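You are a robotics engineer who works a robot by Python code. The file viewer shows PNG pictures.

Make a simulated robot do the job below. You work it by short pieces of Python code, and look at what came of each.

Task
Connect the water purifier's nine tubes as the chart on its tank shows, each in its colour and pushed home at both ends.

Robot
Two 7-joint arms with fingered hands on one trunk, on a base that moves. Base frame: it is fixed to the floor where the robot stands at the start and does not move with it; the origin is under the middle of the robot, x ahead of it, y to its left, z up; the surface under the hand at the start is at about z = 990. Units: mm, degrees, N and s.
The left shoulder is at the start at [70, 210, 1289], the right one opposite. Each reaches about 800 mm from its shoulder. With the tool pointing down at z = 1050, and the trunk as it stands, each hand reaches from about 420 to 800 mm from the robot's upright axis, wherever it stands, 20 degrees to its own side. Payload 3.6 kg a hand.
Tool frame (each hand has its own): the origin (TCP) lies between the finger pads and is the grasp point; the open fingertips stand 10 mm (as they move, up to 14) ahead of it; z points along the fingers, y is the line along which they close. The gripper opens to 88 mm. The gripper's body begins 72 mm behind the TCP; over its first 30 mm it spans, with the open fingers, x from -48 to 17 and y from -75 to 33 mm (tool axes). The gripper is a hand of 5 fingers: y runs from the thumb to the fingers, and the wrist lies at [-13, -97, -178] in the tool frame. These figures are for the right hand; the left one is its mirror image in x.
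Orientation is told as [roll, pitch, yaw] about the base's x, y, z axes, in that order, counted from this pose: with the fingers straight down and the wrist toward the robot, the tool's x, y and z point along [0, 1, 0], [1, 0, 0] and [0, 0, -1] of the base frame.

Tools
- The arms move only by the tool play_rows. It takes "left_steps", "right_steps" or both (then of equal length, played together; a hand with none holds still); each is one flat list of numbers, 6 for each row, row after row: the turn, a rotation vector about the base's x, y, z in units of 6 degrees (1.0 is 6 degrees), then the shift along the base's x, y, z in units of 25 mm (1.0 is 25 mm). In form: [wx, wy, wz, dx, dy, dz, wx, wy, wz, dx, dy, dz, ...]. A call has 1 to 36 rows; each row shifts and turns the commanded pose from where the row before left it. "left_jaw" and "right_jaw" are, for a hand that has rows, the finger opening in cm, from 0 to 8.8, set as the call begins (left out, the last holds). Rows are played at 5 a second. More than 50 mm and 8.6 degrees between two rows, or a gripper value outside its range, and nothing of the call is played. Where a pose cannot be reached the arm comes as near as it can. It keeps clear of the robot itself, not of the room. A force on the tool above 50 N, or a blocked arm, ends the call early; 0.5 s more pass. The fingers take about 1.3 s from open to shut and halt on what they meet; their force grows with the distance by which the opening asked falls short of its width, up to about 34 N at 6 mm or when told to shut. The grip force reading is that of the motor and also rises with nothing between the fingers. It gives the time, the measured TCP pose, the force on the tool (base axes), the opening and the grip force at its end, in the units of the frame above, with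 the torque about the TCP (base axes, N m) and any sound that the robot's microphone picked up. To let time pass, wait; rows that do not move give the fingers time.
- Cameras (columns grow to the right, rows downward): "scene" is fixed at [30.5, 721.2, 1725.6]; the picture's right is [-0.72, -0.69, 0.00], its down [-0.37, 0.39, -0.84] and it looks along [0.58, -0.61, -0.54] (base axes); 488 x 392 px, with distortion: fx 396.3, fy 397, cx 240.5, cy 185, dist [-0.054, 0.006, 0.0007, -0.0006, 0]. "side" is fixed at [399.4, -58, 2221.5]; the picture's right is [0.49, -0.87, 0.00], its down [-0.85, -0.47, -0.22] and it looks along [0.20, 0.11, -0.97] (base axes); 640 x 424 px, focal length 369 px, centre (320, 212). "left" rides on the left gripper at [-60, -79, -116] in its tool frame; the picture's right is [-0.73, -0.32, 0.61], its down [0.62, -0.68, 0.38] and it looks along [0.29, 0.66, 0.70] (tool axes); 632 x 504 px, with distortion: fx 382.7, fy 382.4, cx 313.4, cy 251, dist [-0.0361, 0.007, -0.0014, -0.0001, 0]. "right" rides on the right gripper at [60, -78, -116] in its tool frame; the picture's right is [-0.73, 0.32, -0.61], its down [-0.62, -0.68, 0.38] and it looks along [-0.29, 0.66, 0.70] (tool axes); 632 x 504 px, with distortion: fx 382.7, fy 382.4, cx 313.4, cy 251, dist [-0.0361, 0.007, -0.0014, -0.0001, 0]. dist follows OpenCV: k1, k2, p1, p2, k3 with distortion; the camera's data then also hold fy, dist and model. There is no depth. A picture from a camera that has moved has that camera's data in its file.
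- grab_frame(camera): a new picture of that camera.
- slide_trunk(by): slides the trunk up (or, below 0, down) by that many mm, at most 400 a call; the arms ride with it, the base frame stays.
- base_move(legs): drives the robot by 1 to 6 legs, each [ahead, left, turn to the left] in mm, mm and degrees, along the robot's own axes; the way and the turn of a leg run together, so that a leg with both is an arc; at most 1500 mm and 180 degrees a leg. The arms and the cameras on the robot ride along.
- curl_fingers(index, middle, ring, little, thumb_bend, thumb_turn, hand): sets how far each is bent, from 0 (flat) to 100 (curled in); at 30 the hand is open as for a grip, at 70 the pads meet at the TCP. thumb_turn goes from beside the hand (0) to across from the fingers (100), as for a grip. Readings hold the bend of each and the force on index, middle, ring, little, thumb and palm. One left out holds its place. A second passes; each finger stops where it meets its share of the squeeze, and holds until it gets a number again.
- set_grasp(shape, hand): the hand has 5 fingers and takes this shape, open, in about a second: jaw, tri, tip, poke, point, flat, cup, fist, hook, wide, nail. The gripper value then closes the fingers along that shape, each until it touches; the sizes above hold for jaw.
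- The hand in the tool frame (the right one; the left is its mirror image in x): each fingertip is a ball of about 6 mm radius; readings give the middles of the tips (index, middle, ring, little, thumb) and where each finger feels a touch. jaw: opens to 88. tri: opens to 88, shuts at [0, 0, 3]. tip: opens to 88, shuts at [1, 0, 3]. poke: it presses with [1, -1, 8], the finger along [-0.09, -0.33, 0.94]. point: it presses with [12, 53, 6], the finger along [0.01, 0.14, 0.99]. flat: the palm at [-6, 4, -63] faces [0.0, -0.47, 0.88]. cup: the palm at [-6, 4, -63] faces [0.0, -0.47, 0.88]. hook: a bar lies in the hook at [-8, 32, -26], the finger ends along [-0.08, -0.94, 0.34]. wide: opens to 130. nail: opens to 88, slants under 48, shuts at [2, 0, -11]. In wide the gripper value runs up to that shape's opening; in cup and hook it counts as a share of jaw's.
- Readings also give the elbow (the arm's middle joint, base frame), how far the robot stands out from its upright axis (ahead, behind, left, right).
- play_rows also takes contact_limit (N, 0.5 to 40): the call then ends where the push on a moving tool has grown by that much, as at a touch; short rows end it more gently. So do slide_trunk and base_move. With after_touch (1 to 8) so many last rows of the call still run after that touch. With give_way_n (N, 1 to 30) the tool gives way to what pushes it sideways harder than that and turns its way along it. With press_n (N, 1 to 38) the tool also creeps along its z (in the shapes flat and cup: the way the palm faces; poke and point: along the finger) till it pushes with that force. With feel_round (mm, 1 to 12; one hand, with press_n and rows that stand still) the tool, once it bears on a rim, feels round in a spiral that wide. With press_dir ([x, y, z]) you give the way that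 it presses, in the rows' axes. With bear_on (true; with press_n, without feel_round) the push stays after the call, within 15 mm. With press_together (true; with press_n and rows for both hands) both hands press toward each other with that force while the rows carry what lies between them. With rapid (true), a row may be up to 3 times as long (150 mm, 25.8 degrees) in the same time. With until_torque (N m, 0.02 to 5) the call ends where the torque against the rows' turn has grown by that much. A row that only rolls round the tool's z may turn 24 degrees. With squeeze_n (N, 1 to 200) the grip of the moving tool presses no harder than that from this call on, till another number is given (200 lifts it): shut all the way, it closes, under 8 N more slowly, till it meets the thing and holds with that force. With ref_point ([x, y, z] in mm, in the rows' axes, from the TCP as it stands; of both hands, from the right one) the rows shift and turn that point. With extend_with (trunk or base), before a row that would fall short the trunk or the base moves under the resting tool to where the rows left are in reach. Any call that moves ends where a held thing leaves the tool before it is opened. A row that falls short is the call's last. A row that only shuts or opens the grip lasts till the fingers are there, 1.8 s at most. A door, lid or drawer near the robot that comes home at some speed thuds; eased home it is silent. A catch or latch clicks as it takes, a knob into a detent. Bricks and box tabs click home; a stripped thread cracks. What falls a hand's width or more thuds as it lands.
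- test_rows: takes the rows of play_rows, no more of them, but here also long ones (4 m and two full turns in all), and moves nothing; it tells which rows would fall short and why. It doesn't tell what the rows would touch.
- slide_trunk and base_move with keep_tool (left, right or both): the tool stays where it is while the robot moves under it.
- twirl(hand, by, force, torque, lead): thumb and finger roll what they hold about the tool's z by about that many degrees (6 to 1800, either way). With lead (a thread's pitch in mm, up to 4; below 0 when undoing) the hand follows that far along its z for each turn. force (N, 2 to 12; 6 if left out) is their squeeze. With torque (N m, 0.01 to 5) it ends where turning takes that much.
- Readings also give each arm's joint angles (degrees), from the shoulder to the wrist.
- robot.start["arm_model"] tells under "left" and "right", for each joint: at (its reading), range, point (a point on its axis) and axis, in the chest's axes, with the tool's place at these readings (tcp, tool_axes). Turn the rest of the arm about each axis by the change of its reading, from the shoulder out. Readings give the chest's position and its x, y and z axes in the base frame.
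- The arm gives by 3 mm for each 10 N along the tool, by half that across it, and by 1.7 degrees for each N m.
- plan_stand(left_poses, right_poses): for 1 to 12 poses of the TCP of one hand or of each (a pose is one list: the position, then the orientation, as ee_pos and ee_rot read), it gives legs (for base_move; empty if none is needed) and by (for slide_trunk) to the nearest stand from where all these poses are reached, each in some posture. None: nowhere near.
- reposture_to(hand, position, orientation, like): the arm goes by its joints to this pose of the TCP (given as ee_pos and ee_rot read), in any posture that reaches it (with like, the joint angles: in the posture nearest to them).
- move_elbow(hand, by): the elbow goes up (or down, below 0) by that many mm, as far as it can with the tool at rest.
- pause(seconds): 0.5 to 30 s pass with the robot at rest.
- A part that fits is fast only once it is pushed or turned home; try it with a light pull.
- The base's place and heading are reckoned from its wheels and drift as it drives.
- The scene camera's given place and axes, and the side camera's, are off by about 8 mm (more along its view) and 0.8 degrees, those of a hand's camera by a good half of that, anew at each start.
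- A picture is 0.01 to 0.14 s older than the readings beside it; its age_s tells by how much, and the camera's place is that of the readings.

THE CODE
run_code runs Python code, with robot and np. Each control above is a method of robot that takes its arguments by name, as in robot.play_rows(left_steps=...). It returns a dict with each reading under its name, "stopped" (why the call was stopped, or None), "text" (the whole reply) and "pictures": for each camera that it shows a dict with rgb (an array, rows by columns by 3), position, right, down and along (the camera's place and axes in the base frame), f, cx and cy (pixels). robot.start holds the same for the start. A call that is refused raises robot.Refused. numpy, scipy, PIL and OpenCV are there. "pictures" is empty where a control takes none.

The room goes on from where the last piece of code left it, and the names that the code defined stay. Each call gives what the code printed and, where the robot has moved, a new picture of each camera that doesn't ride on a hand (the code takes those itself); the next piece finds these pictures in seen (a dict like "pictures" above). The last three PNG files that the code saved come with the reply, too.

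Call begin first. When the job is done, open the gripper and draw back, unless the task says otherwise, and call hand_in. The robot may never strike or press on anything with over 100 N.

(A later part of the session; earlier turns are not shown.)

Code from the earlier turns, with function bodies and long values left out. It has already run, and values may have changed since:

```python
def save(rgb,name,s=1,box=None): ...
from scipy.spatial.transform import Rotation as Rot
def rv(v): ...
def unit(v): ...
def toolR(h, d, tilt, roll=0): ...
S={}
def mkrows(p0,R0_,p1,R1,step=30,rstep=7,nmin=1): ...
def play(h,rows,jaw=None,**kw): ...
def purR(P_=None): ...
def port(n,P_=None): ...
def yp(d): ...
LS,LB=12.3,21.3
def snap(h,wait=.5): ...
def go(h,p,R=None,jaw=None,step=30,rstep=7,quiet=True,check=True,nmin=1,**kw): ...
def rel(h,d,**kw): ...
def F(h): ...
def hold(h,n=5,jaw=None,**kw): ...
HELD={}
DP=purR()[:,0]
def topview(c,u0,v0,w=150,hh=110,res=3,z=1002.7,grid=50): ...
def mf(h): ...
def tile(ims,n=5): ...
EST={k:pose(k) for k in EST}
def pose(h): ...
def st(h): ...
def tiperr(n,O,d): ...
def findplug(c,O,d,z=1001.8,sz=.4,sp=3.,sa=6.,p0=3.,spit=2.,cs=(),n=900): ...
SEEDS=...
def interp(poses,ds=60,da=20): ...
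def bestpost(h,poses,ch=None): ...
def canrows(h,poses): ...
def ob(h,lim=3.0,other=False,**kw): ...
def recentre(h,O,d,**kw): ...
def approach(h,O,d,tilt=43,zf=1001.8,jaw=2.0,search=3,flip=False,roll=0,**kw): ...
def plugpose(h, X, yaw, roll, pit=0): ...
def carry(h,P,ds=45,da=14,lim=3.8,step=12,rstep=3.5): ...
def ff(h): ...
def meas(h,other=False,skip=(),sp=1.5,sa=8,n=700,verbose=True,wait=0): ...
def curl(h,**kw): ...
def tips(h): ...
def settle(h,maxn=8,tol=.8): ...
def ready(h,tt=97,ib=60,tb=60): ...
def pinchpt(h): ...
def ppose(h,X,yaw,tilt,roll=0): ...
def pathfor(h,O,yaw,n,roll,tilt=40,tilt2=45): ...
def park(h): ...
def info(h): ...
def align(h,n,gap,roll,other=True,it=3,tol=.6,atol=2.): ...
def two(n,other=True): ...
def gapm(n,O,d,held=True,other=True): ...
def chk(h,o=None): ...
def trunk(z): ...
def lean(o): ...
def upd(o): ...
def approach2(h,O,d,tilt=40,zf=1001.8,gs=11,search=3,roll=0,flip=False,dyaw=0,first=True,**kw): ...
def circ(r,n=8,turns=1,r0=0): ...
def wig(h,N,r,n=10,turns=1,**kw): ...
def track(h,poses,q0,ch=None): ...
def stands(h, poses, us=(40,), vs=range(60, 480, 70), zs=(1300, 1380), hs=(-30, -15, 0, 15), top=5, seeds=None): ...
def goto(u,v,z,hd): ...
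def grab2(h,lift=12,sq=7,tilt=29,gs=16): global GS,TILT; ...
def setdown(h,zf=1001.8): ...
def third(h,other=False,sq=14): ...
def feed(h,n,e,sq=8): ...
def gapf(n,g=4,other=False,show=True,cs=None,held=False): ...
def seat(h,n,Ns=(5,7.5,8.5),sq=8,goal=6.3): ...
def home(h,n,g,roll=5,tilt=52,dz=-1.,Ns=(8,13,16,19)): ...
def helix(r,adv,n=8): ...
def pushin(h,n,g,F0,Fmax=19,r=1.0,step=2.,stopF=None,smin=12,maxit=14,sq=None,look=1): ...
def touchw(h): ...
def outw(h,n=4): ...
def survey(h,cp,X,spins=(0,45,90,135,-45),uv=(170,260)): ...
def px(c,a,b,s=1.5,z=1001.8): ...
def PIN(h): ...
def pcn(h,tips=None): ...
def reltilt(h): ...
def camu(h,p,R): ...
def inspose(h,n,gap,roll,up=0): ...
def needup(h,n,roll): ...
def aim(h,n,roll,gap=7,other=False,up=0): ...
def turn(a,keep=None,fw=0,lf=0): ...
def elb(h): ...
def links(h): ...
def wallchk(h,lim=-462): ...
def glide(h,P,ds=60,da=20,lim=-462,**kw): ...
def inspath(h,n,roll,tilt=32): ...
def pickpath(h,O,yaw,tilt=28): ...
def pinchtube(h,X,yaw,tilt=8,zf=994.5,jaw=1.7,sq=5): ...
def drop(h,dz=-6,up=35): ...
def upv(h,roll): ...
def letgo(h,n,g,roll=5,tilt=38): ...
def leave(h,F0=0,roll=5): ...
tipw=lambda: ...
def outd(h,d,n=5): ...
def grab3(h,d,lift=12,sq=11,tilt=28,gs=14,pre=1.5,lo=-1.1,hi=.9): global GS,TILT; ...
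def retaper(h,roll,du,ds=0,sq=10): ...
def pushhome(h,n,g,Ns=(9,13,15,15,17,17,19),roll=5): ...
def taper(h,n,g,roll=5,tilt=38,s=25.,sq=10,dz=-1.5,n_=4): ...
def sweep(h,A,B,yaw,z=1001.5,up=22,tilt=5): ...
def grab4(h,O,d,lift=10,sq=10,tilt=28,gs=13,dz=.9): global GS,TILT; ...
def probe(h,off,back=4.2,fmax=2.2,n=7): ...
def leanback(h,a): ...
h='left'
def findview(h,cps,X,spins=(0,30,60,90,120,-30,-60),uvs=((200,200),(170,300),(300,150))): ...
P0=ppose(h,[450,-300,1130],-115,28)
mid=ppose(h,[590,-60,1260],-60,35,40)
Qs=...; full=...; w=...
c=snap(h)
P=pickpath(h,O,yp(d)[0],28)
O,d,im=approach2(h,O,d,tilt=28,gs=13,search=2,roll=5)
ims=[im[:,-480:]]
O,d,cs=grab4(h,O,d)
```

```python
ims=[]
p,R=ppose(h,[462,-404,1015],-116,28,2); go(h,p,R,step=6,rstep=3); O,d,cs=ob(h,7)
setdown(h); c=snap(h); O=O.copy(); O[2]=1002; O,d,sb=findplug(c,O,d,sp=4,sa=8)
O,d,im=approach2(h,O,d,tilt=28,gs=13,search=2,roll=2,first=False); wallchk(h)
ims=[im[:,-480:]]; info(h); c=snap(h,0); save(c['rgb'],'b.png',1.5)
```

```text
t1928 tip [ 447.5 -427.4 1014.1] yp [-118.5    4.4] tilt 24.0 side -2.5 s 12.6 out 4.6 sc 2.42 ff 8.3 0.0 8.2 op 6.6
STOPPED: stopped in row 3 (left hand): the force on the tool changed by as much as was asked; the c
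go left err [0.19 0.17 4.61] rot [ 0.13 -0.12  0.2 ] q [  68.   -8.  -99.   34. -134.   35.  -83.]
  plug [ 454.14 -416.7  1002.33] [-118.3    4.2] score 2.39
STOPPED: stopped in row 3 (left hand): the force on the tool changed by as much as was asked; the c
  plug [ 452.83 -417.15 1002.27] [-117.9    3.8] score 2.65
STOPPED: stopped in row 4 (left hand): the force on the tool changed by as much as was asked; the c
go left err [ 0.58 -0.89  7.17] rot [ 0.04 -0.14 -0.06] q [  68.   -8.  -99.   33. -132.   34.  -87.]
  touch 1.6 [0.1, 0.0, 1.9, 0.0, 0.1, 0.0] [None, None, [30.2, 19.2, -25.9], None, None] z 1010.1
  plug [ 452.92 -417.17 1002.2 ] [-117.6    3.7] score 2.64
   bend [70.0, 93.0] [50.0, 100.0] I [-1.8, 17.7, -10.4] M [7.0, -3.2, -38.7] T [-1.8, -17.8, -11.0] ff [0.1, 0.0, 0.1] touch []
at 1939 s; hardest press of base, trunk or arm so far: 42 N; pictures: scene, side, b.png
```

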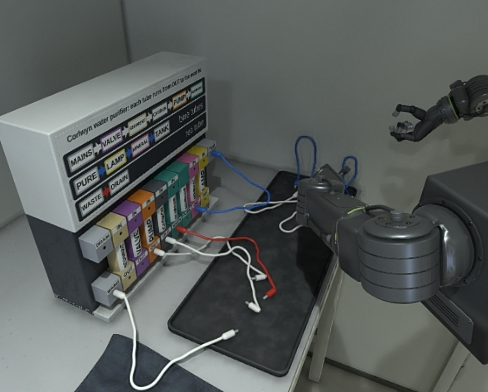

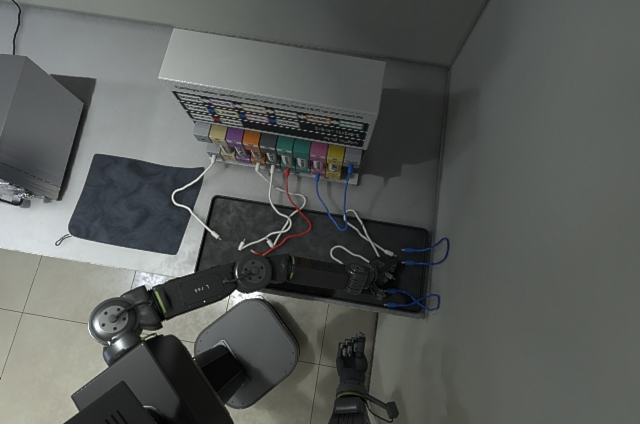

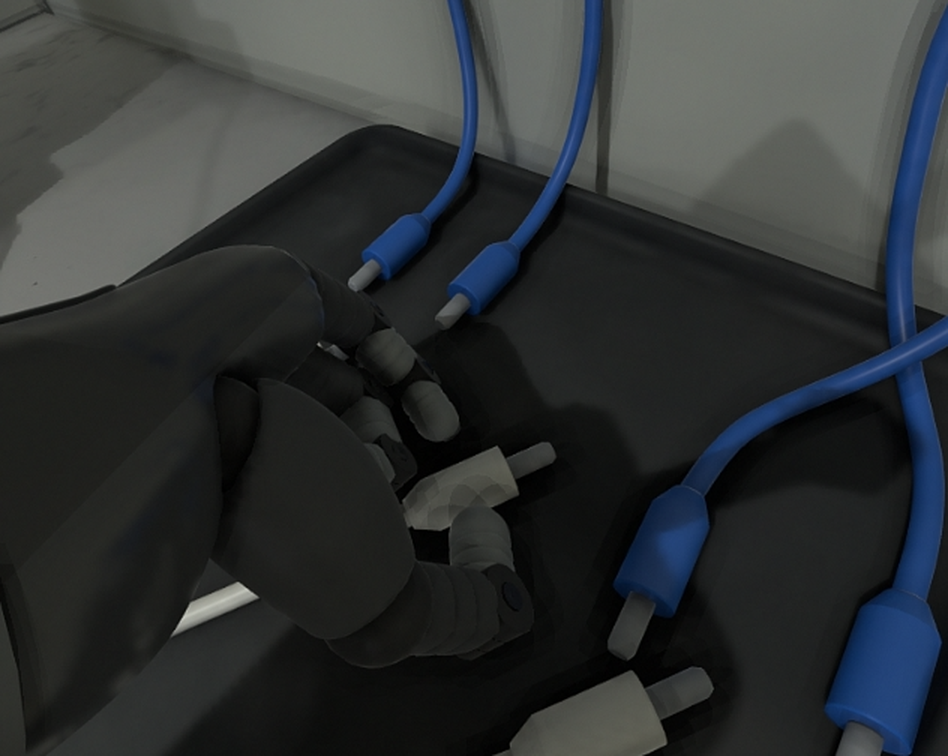

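```python
rel(h,[0,0,30],step=10)
upd(robot.set_grasp(shape='poke',hand=h)); EST[h]=pose(h)
sweep(h,(486,-366),(520,-392),-110)
upd(robot.set_grasp(shape='nail',hand=h)); hold(h,5,jaw=2.0,squeeze_n=20); EST[h]=pose(h)
O,d,im=approach2(h,O,d,tilt=28,gs=13,search=2,roll=1); wallchk(h)
ims=[im[:,-480:]]; info(h); c=snap(h,0); save(c['rgb'],'b.png',1.5)
```

```text
tip [ 488.1 -367.3 1002.6]
Traceback (most recent call last):
  File "code258", line 3, in <module>
    sweep(h,(486,-366),(520,-392),-110)
    ~~~~~^^^^^^^^^^^^^^^^^^^^^^^^^^^^^^
  File "code233", line 5, in sweep
    rel(h,[B[0]-A[0],B[1]-A[1],0.3],step=5,contact_limit=4); EST[h]=pose(h); print('tip',np.round(tipw(),1))
    ~~~^^^^^^^^^^^^^^^^^^^^^^^^^^^^^^^^^^^^^^^^^^^^^^^^^^^^
  File "code22", line 30, in rel
    def rel(h,d,**kw): return go(h,EST[h][0]+np.array(d,float),EST[h][1],**kw)
                              ~~^^^^^^^^^^^^^^^^^^^^^^^^^^^^^^^^^^^^^^^^^^^^^^
RuntimeError: NOT REACHABLE left hand would fall short: row 1 (row 1: the arm is stretched; short by 24.0 mm and 0.0 degrees; the last pose is in reach with the trunk moved by -100.0 mm; with extend_with the robot looks for a place from which the rows are in reach)
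at 1948 s; hardest press of base, trunk or arm so far: 42 N; pictures: scene, side
```

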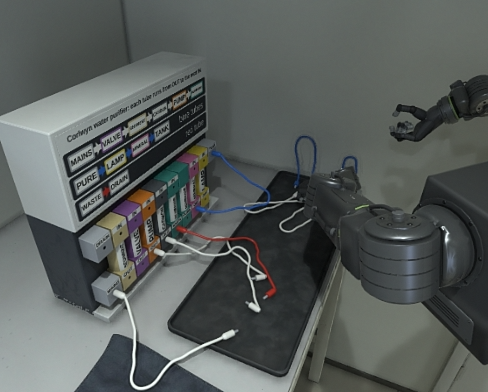

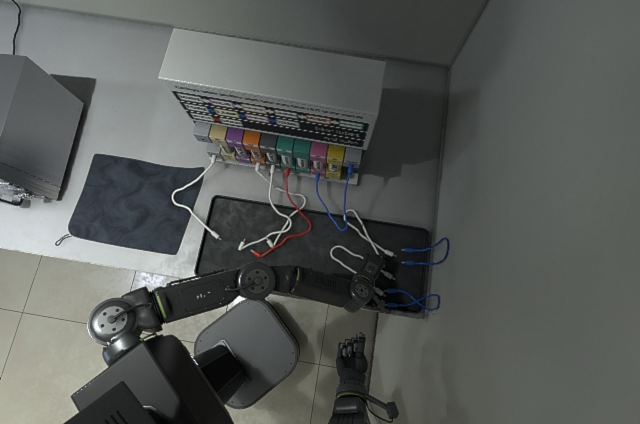

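```python
p,R=ppose(h,[519,-391,1003.5],-125,22,-8); print(canrows(h,[(p,R)]))
go(h,p,R,step=5,rstep=3,contact_limit=4); rel(h,[-5,5,28],step=10)
upd(robot.set_grasp(shape='nail',hand=h)); hold(h,5,jaw=2.0,squeeze_n=20); EST[h]=pose(h)
O,d,im=approach2(h,O,d,tilt=28,gs=13,search=2,roll=1); wallchk(h)
ims=[im[:,-480:]]; info(h); c=snap(h,0); save(c['rgb'],'b.png',1.5)
```

```text
(True, 'every row is in reach')
  plug [ 453.76 -417.7  1002.2 ] [-117.4    4.2] score 2.84
  plug [ 454.1  -417.84 1002.32] [-117.2    3.6] score 2.51
  touch 2.2 [0.2, 1.6, 0.0, 0.0, 0.0, 0.0] [None, [8.0, 1.8, -19.6], None, None, None] z 1002.2
  plug [ 453.44 -417.29 1002.44] [-117.     5.2] score 2.64
   bend [71.0, 93.0] [50.0, 100.0] I [-2.5, 16.3, -10.2] M [7.4, -4.5, -40.8] T [-1.8, -16.8, -11.1] ff [0.0, 1.8, 0.1] touch [[8.4, -0.2, -20.7]]
at 1964 s; hardest press of base, trunk or arm so far: 42 N; pictures: scene, side, b.png
```

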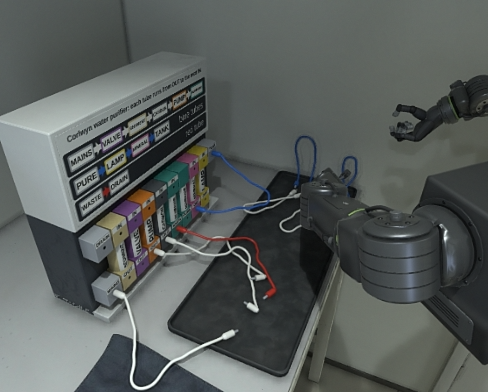

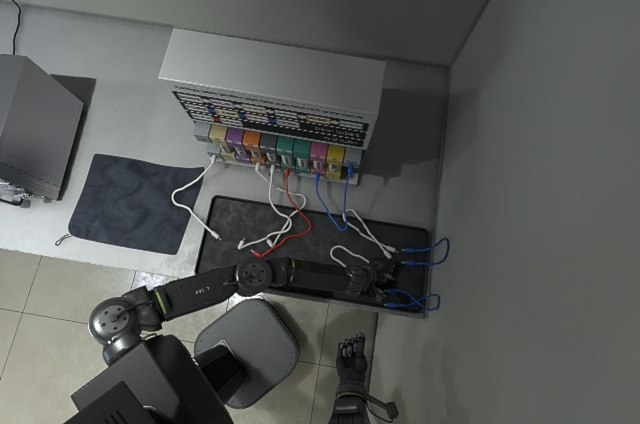

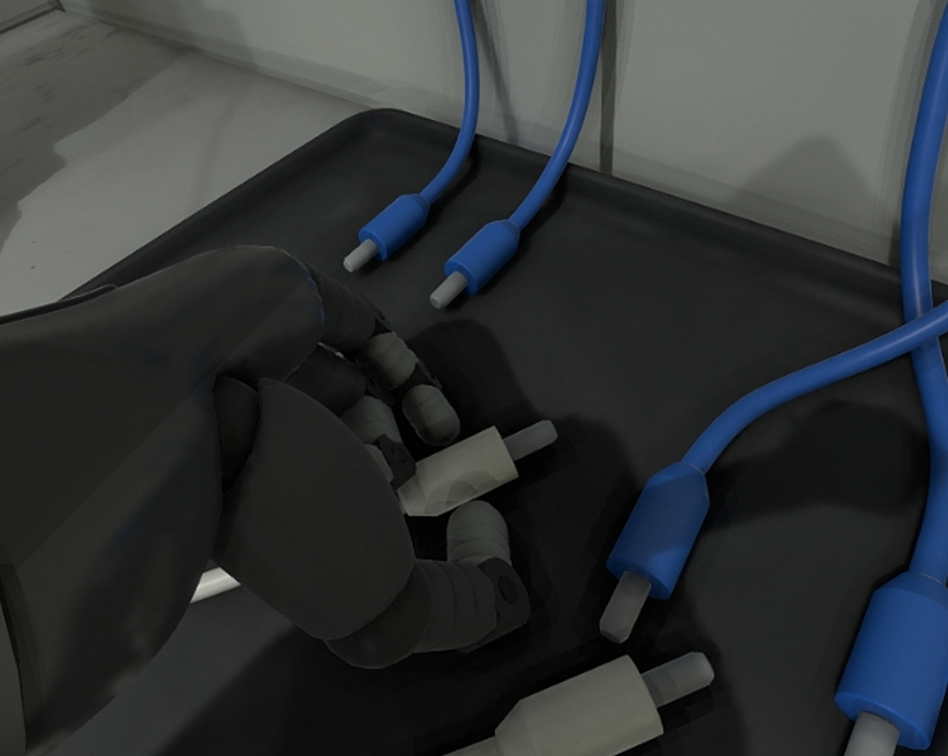

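```python
O,d,cs=grab4(h,O,d); info(h)
P=[ppose(h,[465,-370,1060],-112,28,20),ppose(h,[470,-310,1170],-97,30,55),ppose(h,[470,-240,1300],-80,32,72)]
ok,t=canrows(h,P); print(ok,t); assert ok
O,d,cs=carry(h,P,ds=60,da=20,lim=4.)
save(tile(ims,4),'a.png',.5); st(h)
```

```text
z 1002.9 axis 1001.3 [0.0, 0.5, 0.0, 0.0, 0.1]
   ff [8.0, 0.0, 0.0, 0.0, 7.8] op 9.2
  t1968 tip [ 445.3 -426.  1013.3] yp [-118.6    4.3] tilt 23.7 side -1.5 s 13.1 out 1.5 sc 2.47 ff 7.8 0.0 7.8 op 9.2
   bend [74.0, 100.0] [50.0, 100.0] I [-2.6, 9.1, -11.1] M [7.0, -1.5, -48.9] T [-2.4, -11.6, -11.7] ff [7.8, 0.0, 7.8] touch [[-3.1, 4.5, -10.4], [-1.4, -7.6, -11.2]]
True every row is in reach
  t1970 tip [ 447.9 -408.5 1040.8] yp [-115.6    4.8] tilt 23.7 side -1.5 s 13.1 out 0.3 sc 2.26 ff 7.7 0.0 7.5 op 9.2
  t1971 tip [ 455.1 -392.4 1061.7] yp [-111.2    4.5] tilt 23.4 side -1.0 s 13.2 out 1.1 sc 2.30 ff 7.6 0.0 7.4 op 9.2
  t1973 tip [ 458.3 -374.7 1101.7] yp [-104.4    6.2] tilt 23.0 side -0.6 s 13.3 out 1.7 sc 1.46 ff 7.8 0.0 7.4 op 9.1
  t1975 tip [ 463.8 -356.7 1134.8] yp [-98.4   5.8] tilt 23.3 side -0.8 s 13.9 out 2.3 sc 1.59 ff 7.8 0.0 7.4 op 9.1
  t1976 tip [ 467.4 -335.2 1172.4] yp [-90.5   3.8] tilt 22.6 side 0.3 s 14.2 out 3.5 sc 1.58 ff 8.9 0.0 8.0 op 8.7
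  t1978 tip [ 473.  -311.7 1214. ] yp [-79.8   6.7] tilt 17.5 side 0.3 s 13.9 out 2.7 sc 1.73 ff 8.7 0.1 8.1 op 8.7
  t1980 tip [ 477.4 -288.  1261.8] yp [-67.6   5.6] tilt 12.9 side 2.6 s 13.5 out 2.3 sc 1.90 ff 8.0 0.0 7.3 op 8.7
  t1982 tip [ 480.3 -264.1 1303.5] yp [-62.6   9.3] tilt 12.7 side -3.5 s 13.2 out 3.1 sc 1.81 ff 9.9 0.0 8.5 op 8.9
left p [ 462.66 -245.13 1295.7 ] q [ 88.  36. -76.  86. -71.  70. -51.] elb [ 532.  164. 1376.] F [-0.83 -0.24 -1.  ] open 8.9 grip 10.0
at 1982 s; hardest press of base, trunk or arm so far: 42 N; pictures: scene, side, a.png
```

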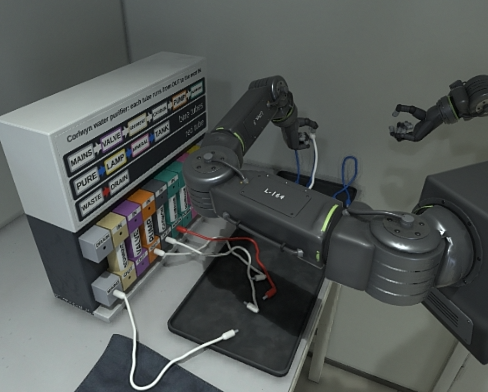

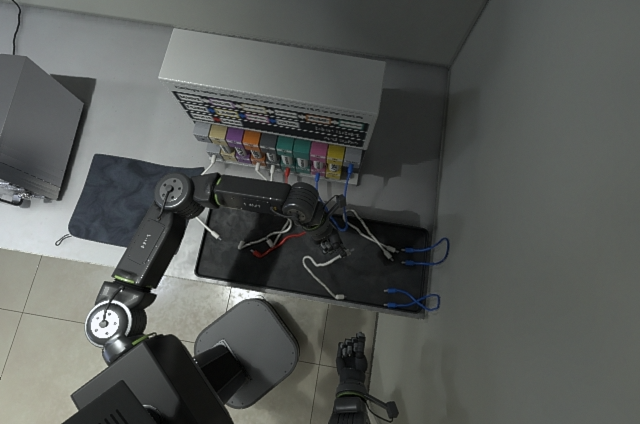

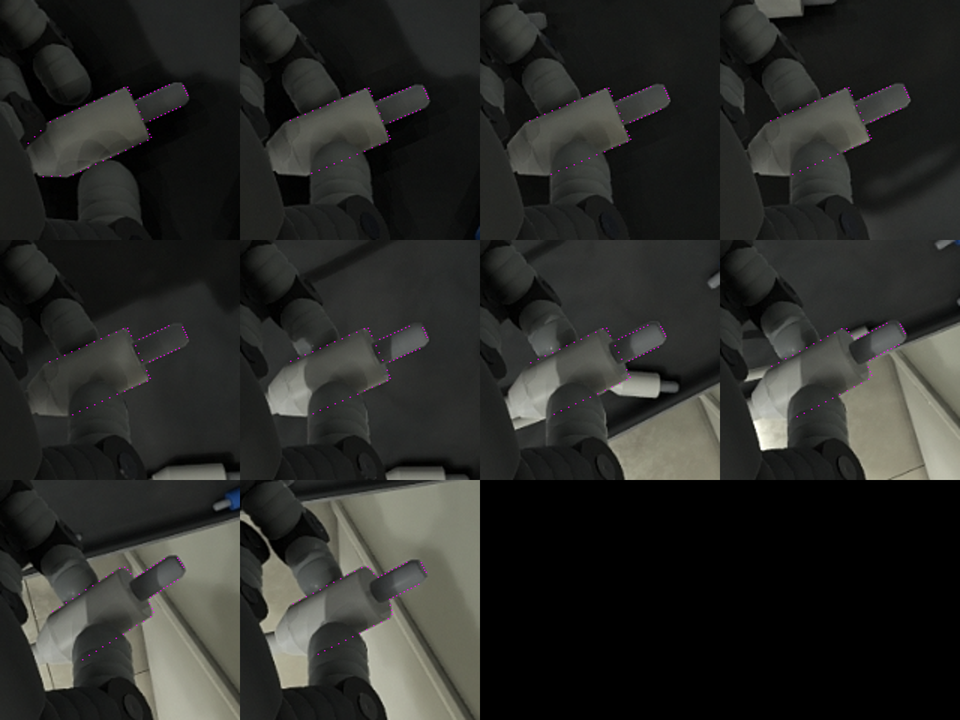

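```python
ims=[]
P=[ppose(h,[530,-130,1290],-50,32,68),ppose(h,[590,0,1230],-25,32,60)]
ok,t=canrows(h,P+[ppose(h,[670,115,1085],-5,32,55)]); print(ok,t); assert ok
O,d,cs=carry(h,P,ds=60,da=20,lim=4.5)
save(tile(ims,4),'a.png',.5); st(h)
```

```text
True every row is in reach
  t1984 tip [ 506.1 -223.5 1300.1] yp [-51.4   5.2] tilt 12.5 side 0.9 s 13.8 out 2.0 sc 1.96 ff 8.7 0.0 7.7 op 8.6
  t1987 tip [ 524.3 -189.4 1294.1] yp [-52.   -7.8] tilt 27.4 side 10.1 s 13.6 out 1.6 sc 1.84 ff 8.6 0.1 7.7 op 8.6
  t1988 tip [ 553.1 -145.  1291.9] yp [-33.6   3. ] tilt 15.7 side 3.1 s 14.0 out 1.9 sc 1.91 ff 8.6 0.0 7.7 op 8.6
  t1990 tip [ 574.1  -96.1 1278.5] yp [-16.3  17.4] tilt 1.9 side -6.0 s 12.8 out 2.8 sc 1.95 ff 8.7 0.0 7.6 op 8.6
  t1992 tip [ 595.   -47.8 1257.7] yp [-8.6 16.7] tilt 2.4 side -4.6 s 12.9 out 2.8 sc 2.19 ff 8.6 0.1 7.7 op 8.6
  t1994 tip [ 615.2   -5.5 1235.8] yp [-7.2 10.5] tilt 11.6 side -0.3 s 14.3 out 3.5 sc 2.52 ff 8.9 0.0 8.2 op 8.9
left p [ 590.43  -10.08 1225.4 ] q [  82.   81.  -82.  127. -108.   64.    3.] elb [ 491.  397. 1377.] F [ 0.21  0.88 -0.6 ] open 8.9 grip 10.2
at 1994 s; hardest press of base, trunk or arm so far: 42 N; pictures: scene, side, a.png
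```

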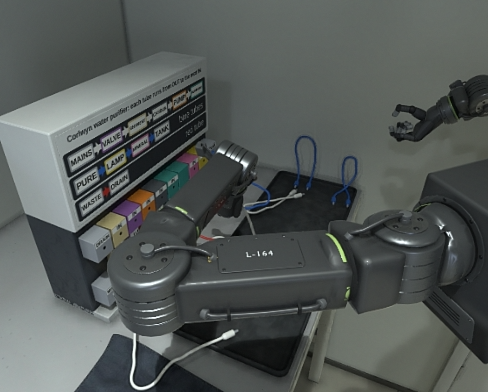

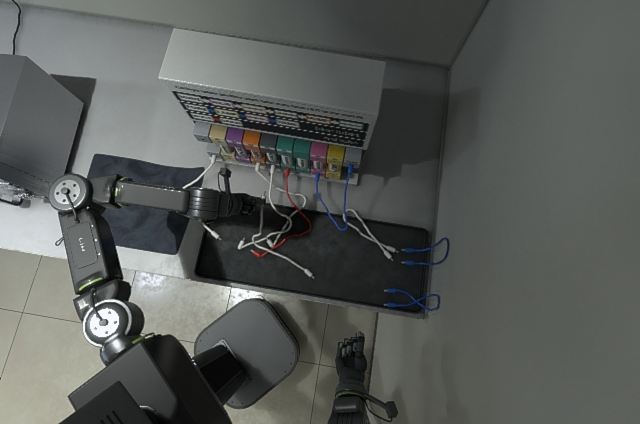

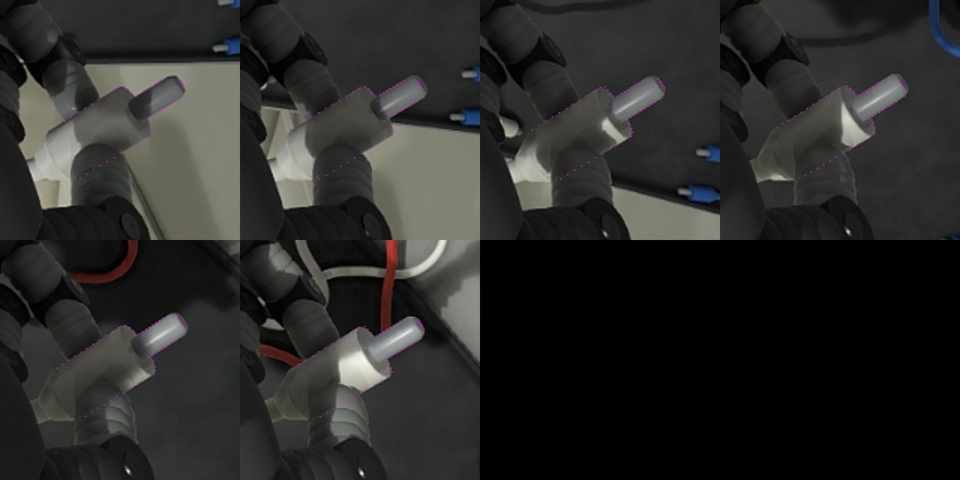

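```python
ims=[]
P=[ppose(h,[620,90,1140],-12,32,55),ppose(h,[640,120,1075],-8,32,52)]
O,d,cs=carry(h,P,ds=60,da=20,lim=5)
save(tile(ims,4),'a.png',.5); st(h); save(cs[0]['rgb'],'b.png',1.5); info(h)
```

```text
t1996 tip [ 624.4   25.3 1205.4] yp [-3.5  9.6] tilt 12.4 side 0.5 s 14.3 out 3.5 sc 2.27 ff 8.9 0.1 8.1 op 8.9
  t1997 tip [ 636.8   61.7 1178.9] yp [ 6.8 17.4] tilt 3.7 side -2.6 s 13.3 out 2.5 sc 1.86 ff 8.5 0.0 7.8 op 9.0
  t1998 tip [ 644.8   92.9 1148.1] yp [10.8 14.6] tilt 5.0 side 0.3 s 13.5 out 2.7 sc 1.89 ff 8.3 0.0 7.7 op 9.0
  t2000 tip [ 657.6  108.  1112.8] yp [10.7 10.3] tilt 9.3 side 3.7 s 13.2 out 2.5 sc 1.82 ff 8.3 0.0 7.7 op 9.0
  t2002 tip [ 665.4  124.4 1081.2] yp [13.3 11.7] tilt 7.9 side 3.2 s 13.1 out 3.0 sc 1.76 ff 8.1 0.0 7.6 op 9.0
left p [ 642.67  111.86 1068.9 ] q [  64.   88.  -94.  120. -134.   50.   19.] elb [ 467.  430. 1366.] F [ 0.16  0.15 -0.1 ] open 9.0 grip 10.1
   bend [74.0, 100.0] [50.0, 100.0] I [-3.4, 9.1, -11.5] M [7.0, -1.5, -48.9] T [-4.7, -12.5, -11.6] ff [8.1, 0.0, 7.6] touch [[-1.5, 5.3, -9.6], [-3.3, -7.8, -11.5]]
at 2002 s; hardest press of base, trunk or arm so far: 42 N; pictures: scene, side, a.png, b.png
```

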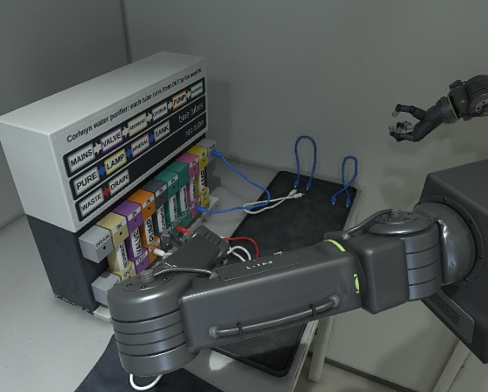

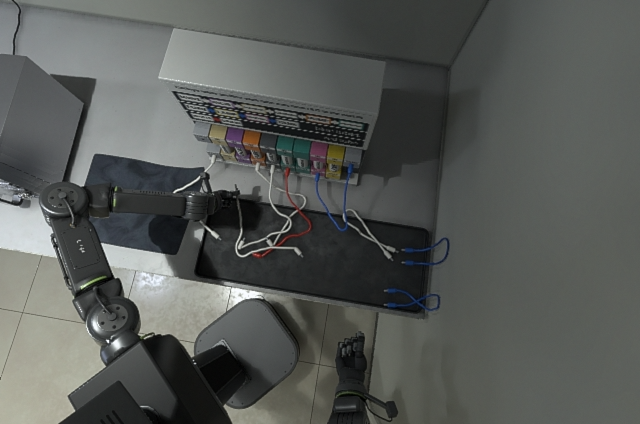

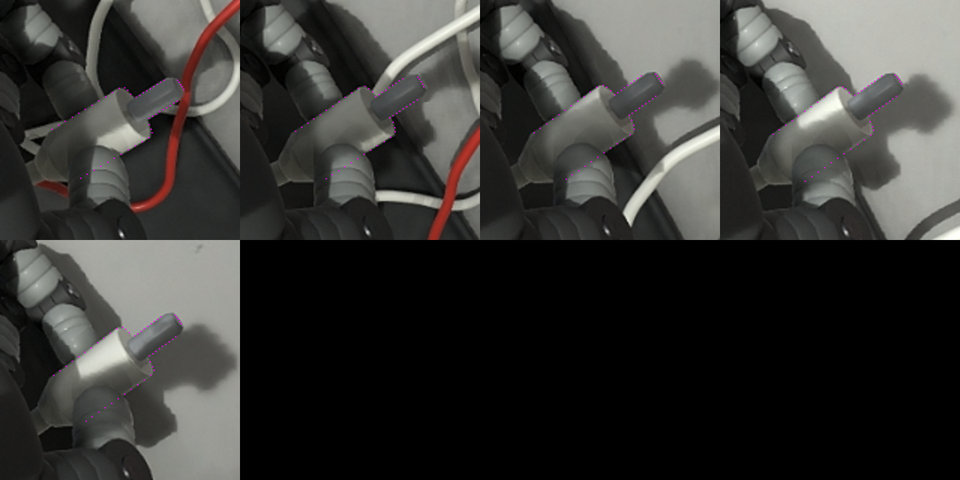

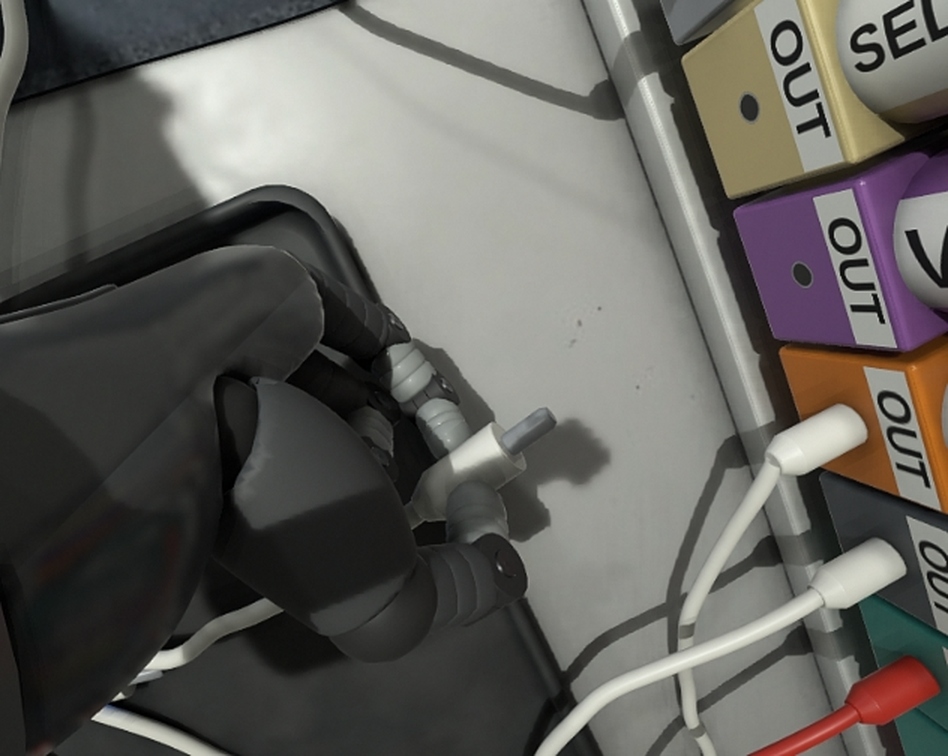

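```python
for X in ([585,140],[590,110],[560,150]):
    for yaw in (-15,-30,-45,-60):
        P=[ppose(h,X+[1060],yaw,20,20),ppose(h,X+[1002],yaw,12,0),ppose(h,X+[1020],yaw,28,0),ppose(h,X+[1002],yaw,28,0)]
        r=canrows(h,P); w,Qs,Es=track(h,interp([EST[h]]+P),S[h+'_joints'] if h+'_joints' in S else SEEDS[3])
        print(X,yaw,r[0],r[1][26:100] if not r[0] else '',np.round(w),np.round(Qs[-1][0]))
```

```text
[585, 140] -15 False : row 9, 10 (row 9: joint 3, 6 at its end (1 is at the shoulder); short by [-43.] [  93.   48. -146.  110. -127.   80.   28.]
[585, 140] -30 False : row 10, 11 (row 10: joint 3, 6 at its end (1 is at the shoulder); short  [-36.] [  93.   57. -146.  117. -143.   80.   17.]
[585, 140] -45 False : row 12 (row 12: joint 3, 6 at its end (1 is at the shoulder); short by 5 [-145.] [  90.   63. -146.  122. -160.   80.    9.]
[585, 140] -60 False : row 13 (row 13: joint 3, 5 at its end (1 is at the shoulder); short by 8 [-40.] [  94.   67. -146.  122. -163.   73.   -6.]
[590, 110] -15 False : row 10 (row 10: joint 3, 6 at its end (1 is at the shoulder); short by 8 [-31.] [  93.   42. -146.  107. -122.   80.   29.]
[590, 110] -30 False : row 11 (row 11: joint 3, 6 at its end (1 is at the shoulder); short by 9 [-28.] [  93.   48. -146.  113. -138.   80.   21.]
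[590, 110] -45 True  [-9.] [  91.   55. -146.  119. -155.   80.   11.]
[590, 110] -60 True  [-296.] [  93.   61. -146.  120. -163.   73.   -2.]
[560, 150] -15 False : row 9, 10 (row 9: joint 3, 6 at its end (1 is at the shoulder); short by [-61.] [  92.   50. -146.  113. -129.   80.   30.]
[560, 150] -30 False : row 9, 10, 11 (row 9: joint 3, 6 at its end (1 is at the shoulder); shor [-59.] [  95.   61. -146.  124. -143.   80.   15.]
[560, 150] -45 False : row 11, 12 (row 11: joint 3, 6 at its end (1 is at the shoulder); short  [-54.] [  93.   73. -146.  131. -163.   80.    2.]
[560, 150] -60 False : row 13 (row 13: joint 3, 5 at its end (1 is at the shoulder); short by 9 [-52.] [  92.   67. -146.  126. -163.   77.   -5.]
at 2002 s; hardest press of base, trunk or arm so far: 42 N; pictures: scene, side
```

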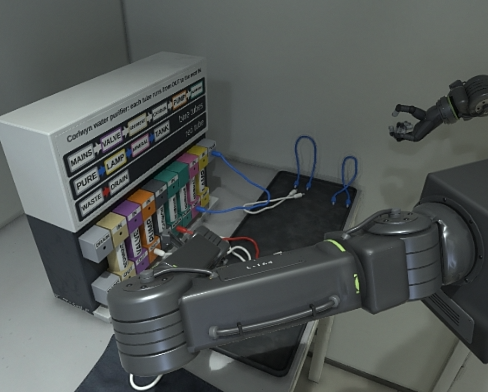

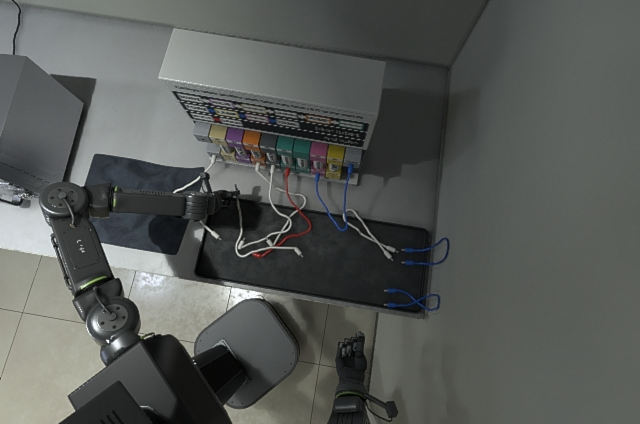

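```python
def Dup(h,roll,up): return np.cos(np.radians(up))*DP+np.sin(np.radians(up))*upv(h,roll)
def inspose(h,n,gap,roll,up=0):
    Ot,dt=HELD[h]; D=Dup(h,roll,up); s=1 if h=='right' else -1
    R=toolR(h,DP,reltilt(h)+up,roll); a=R@dt; ax=np.cross(a,D); R=Rot.from_rotvec(unit(ax)*np.arccos(np.clip(a@D,-1,1))).as_matrix()@R if np.linalg.norm(ax)>1e-6 else R
    return port(n)-DP*gap-R@(Ot+LS*dt),R
def needup(h,n,roll,depth=-6.5):
    lim=-21 if n[0]=='B' else 10
    for up in range(0,30):
        if camu(h,*inspose(h,n,depth,roll,up))<lim: break
    return up
def aim(h,n,roll,gap=7,other=False,up=0):
    for k in range(3):
        p,R=inspose(h,n,gap,roll,up); go(h,p,R,step=6,rstep=2.5); hold(h,2)
        O,d,cs=ob(h,6,other=other,sp=.8,sa=3); e=tiperr(n,O,d); a=np.degrees(np.arccos(np.clip(d@Dup(h,roll,up),-1,1)))
        if np.hypot(e[1],e[2])<1.6 and a<5: break
    print('  aim',np.round(e,1),np.round(a,1),'cam u %.1f'%camu(h,*EST[h])); return e
n='B2'; roll=52; ims=[]
O,d,cs=ob(h,6,n=1500); up=needup(h,n,roll,-4); print('up',up)
p,R=inspose(h,n,25,roll,up); print(canrows(h,[(p,R),inspose(h,n,-4,roll,up)]))
go(h,p,R,step=8,rstep=3); O,d,cs=ob(h,6,n=1500); O,d,cs=ob(h,6,n=1500); print(tiperr(n,O,d),camu(h,*EST[h]))
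save(tile(ims,3),'a.png',.7); save(cs[0]['rgb'],'b.png',1.5)
```

```text
t2002 tip [ 665.4  124.5 1081.2] yp [13.1 11.1] tilt 8.4 side 3.6 s 13.1 out 2.7 sc 1.78 ff 8.1 0.0 7.6 op 9.0
up 18
(True, 'every row is in reach')
  t2004 tip [ 728.9  119.8 1059.2] yp [9.3 9.1] tilt 12.9 side 2.8 s 14.2 out 3.1 sc 1.65 ff 8.6 0.0 8.2 op 9.0
  t2004 tip [ 728.9  119.7 1059.5] yp [9.8 9.8] tilt 12.1 side 2.6 s 14.1 out 3.2 sc 1.68 ff 8.6 0.0 8.2 op 9.0
[-26.17  -1.21  -1.08] -53.26497682312973
at 2005 s; hardest press of base, trunk or arm so far: 42 N; pictures: scene, side, a.png, b.png
```

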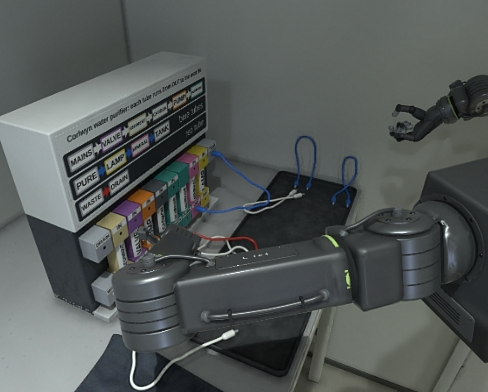

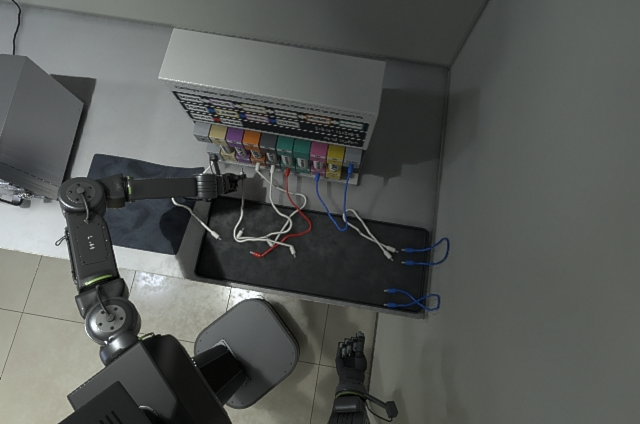

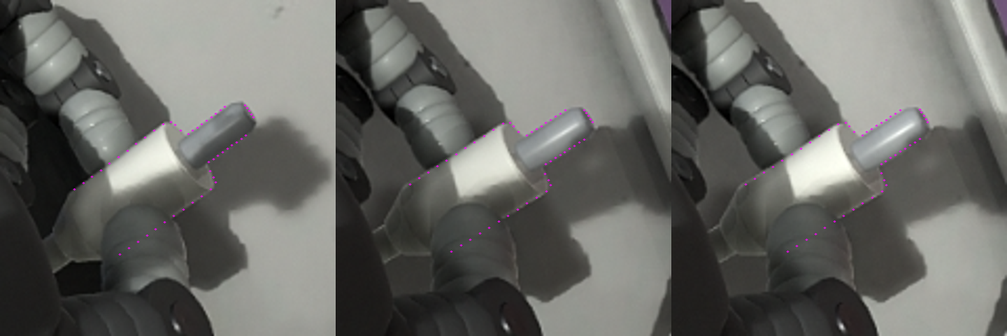

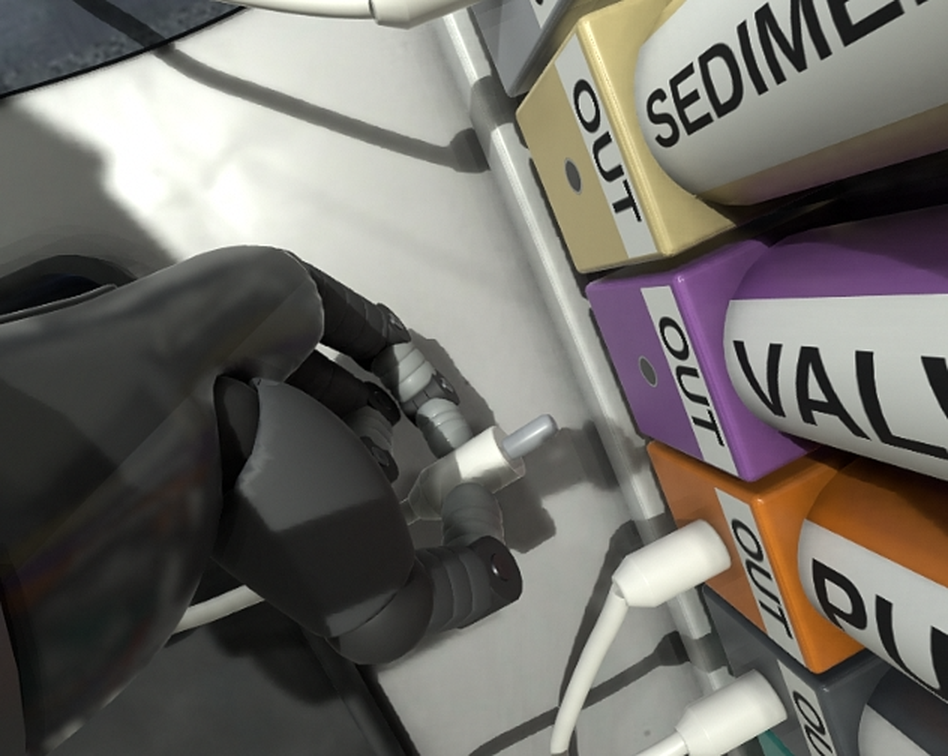

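```python
ims=[]; up=15
e=aim(h,n,roll,up=up)
adv=feed(h,n,e*[1,.7,.7],sq=10); print('adv',adv,camu(h,*pose(h)))
c=snap(h,0); save(c['rgb'],'b.png',3,box=(240,200,480,380)); info(h); save(tile(ims,3),'a.png',.7)
```

```text
t2007 tip [ 747.7  120.6 1064. ] yp [11.5 15.3] tilt 7.5 side -1.4 s 13.3 out 3.6 sc 1.73 ff 8.4 0.1 8.1 op 9.0
  t2009 tip [ 748.1  121.2 1058. ] yp [12.2  7.8] tilt 6.8 side 0.7 s 12.8 out 3.6 sc 1.81 ff 8.1 0.0 7.5 op 9.0
  t2010 tip [ 748.3  118.8 1062.5] yp [10.5 11.3] tilt 5.5 side -1.5 s 12.7 out 3.5 sc 1.83 ff 8.4 0.1 8.0 op 8.9
  aim [-6.8 -1.7  1.9] 2.1 cam u -18.4
   adv -0.6 [ 0.4 -0.5  0. ]
   adv 0.8 [ 0.2 -0.1 -0.3]
   adv 2.2 [-0.8  0.1 -0.5]
   adv 3.6 [-1.9 -0.  -1.5]
adv 3.5999999999999996 -8.317974861183394
   bend [74.0, 100.0] [50.0, 100.0] I [-3.4, 9.1, -11.5] M [7.0, -1.5, -48.9] T [-3.5, -11.6, -10.9] ff [8.2, 0.1, 7.1] touch [[-2.5, 4.4, -10.2], [-2.6, -8.0, -11.0]]
at 2016 s; hardest press of base, trunk or arm so far: 42 N; pictures: scene, side, b.png, a.png
```

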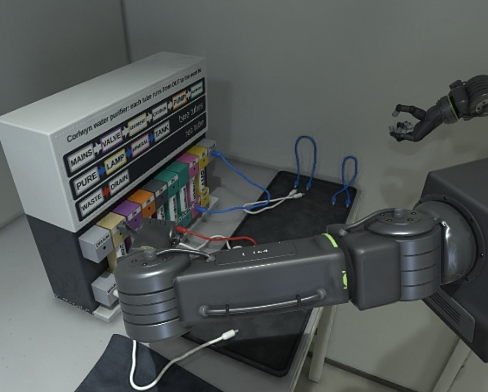

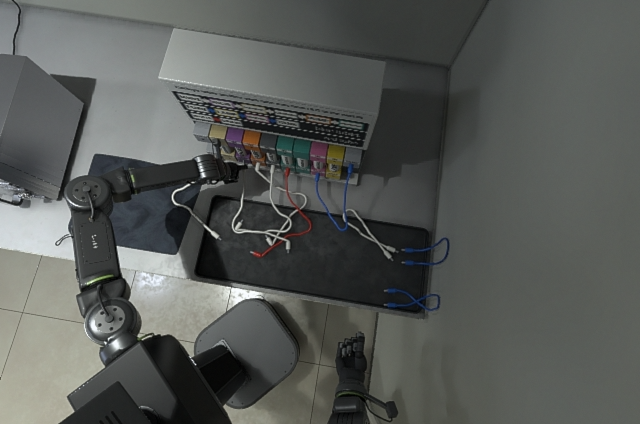

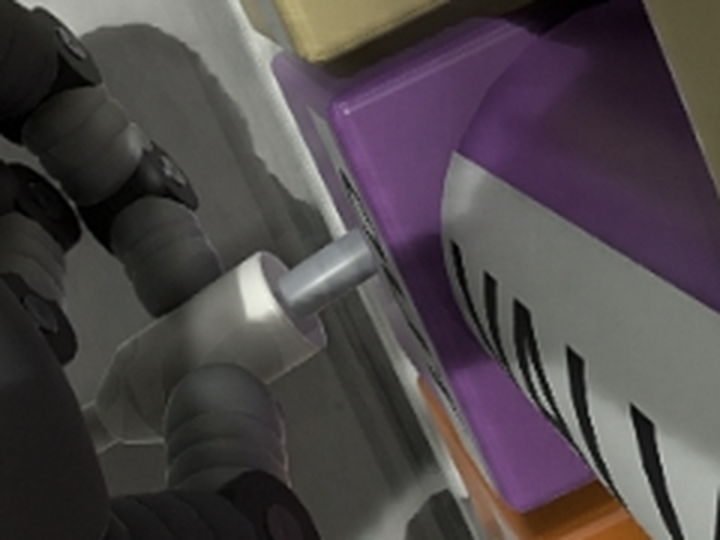

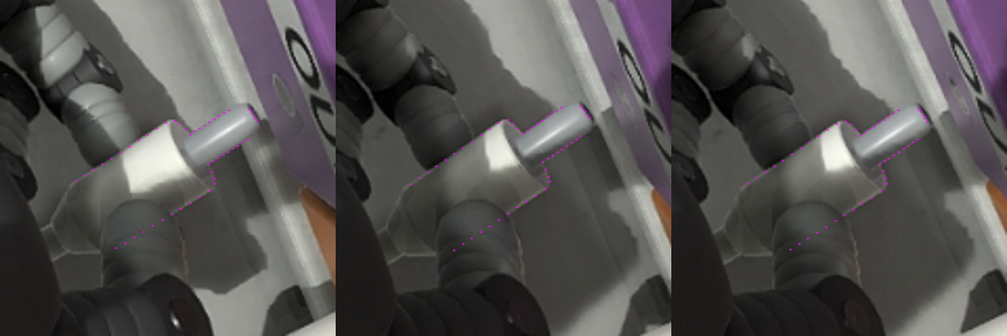

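```python
def leanback(h,a,roll=None,shift=(0,0,0),**kw):
    EST[h]=pose(h); X=pinchpt(h); p,R=EST[h]; ax=R[:,1]; 
    Rr=rv(ax*a)
    if camu(h,X+Rr@(p-X),Rr@R)>camu(h,p,R): Rr=rv(-ax*a)
    o=play(h,mkrows(p,R,X+Rr@(p-X)+np.array(shift),Rr@R,1.5,1.5)+[[0]*6]*2,**kw); EST[h]=pose(h); return o
ims=[]
leanback(h,15); print(camu(h,*pose(h)),mf(h))
O,d,cs=ob(h,7,sa=12,n=1500); print(tiperr(n,O,d))
save(cs[0]['rgb'],'b.png',3,box=(240,200,480,380)); info(h); save(tile(ims,3),'a.png',.7)
```

```text
-40.353763569242446 [-1.4   0.21 -1.87]
  t2018 tip [ 757.2  117.8 1053.6] yp [ 5.6 -4.7] tilt 34.1 side 8.3 s 12.5 out 4.2 sc 1.61 ff 8.7 0.0 6.7 op 8.9
[ 2.16 -2.41 -6.97]
   bend [74.0, 100.0] [50.0, 100.0] I [-3.4, 9.1, -11.5] M [7.0, -1.5, -48.9] T [-3.5, -11.6, -10.9] ff [8.7, 0.0, 6.7] touch [[-3.4, 5.9, -7.0], [-1.8, -7.9, -10.2]]
at 2019 s; hardest press of base, trunk or arm so far: 42 N; pictures: scene, side, b.png, a.png
```

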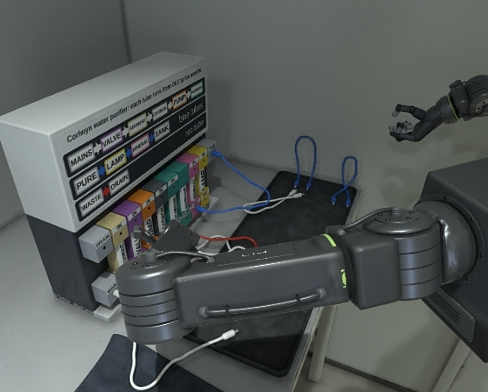

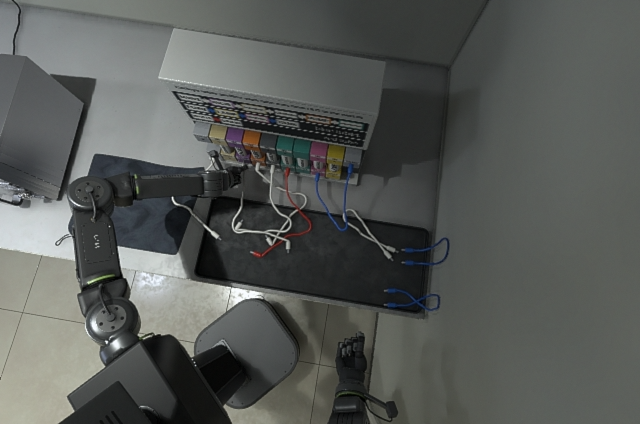

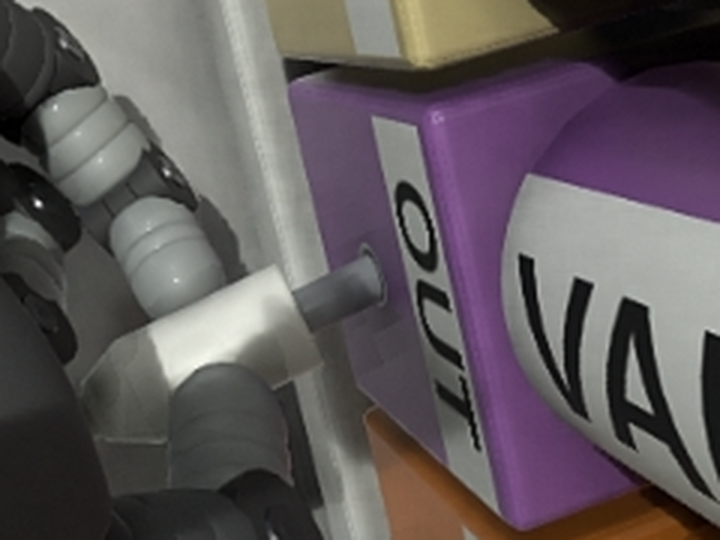

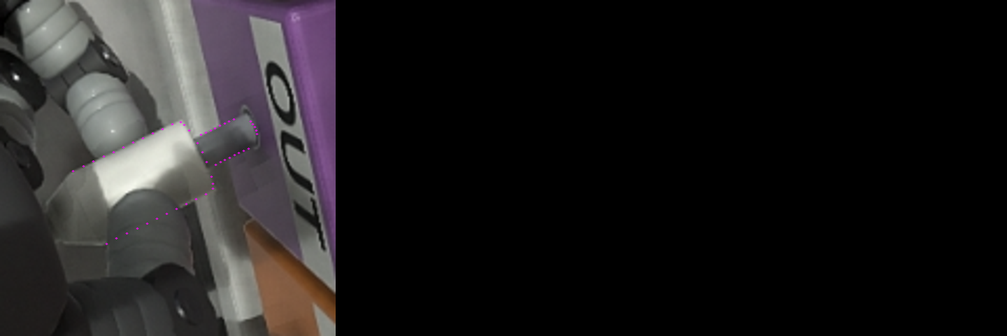

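```python
ims=[]
g=gapf(n,10.5,held=True); O,d=S['plug']; print(O,d,yp(purR().T@d))
R=EST[h][1]; dt=R.T@d; print('tilt',np.degrees(np.arctan2(dt[2],-dt[0])),'side',np.degrees(np.arcsin(dt[1])),'DP in tool',np.degrees(np.arctan2((R.T@DP)[2],-(R.T@DP)[0])),np.degrees(np.arcsin((R.T@DP)[1])))
pc=EST[h][0]+R@pcn(h)[0]; print('pinch rel port',purR().T@(pc-port(n)))
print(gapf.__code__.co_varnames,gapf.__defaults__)
save(tile(ims,2),'a.png')
```

```text
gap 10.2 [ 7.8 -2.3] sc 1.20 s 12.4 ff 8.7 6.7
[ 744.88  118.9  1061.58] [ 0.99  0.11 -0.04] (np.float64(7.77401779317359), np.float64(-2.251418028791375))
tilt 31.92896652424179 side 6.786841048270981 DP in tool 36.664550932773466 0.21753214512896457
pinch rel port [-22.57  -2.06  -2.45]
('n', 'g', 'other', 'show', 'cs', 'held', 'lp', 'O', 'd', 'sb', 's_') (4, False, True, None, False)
at 2019 s; hardest press of base, trunk or arm so far: 42 N; pictures: a.png
```

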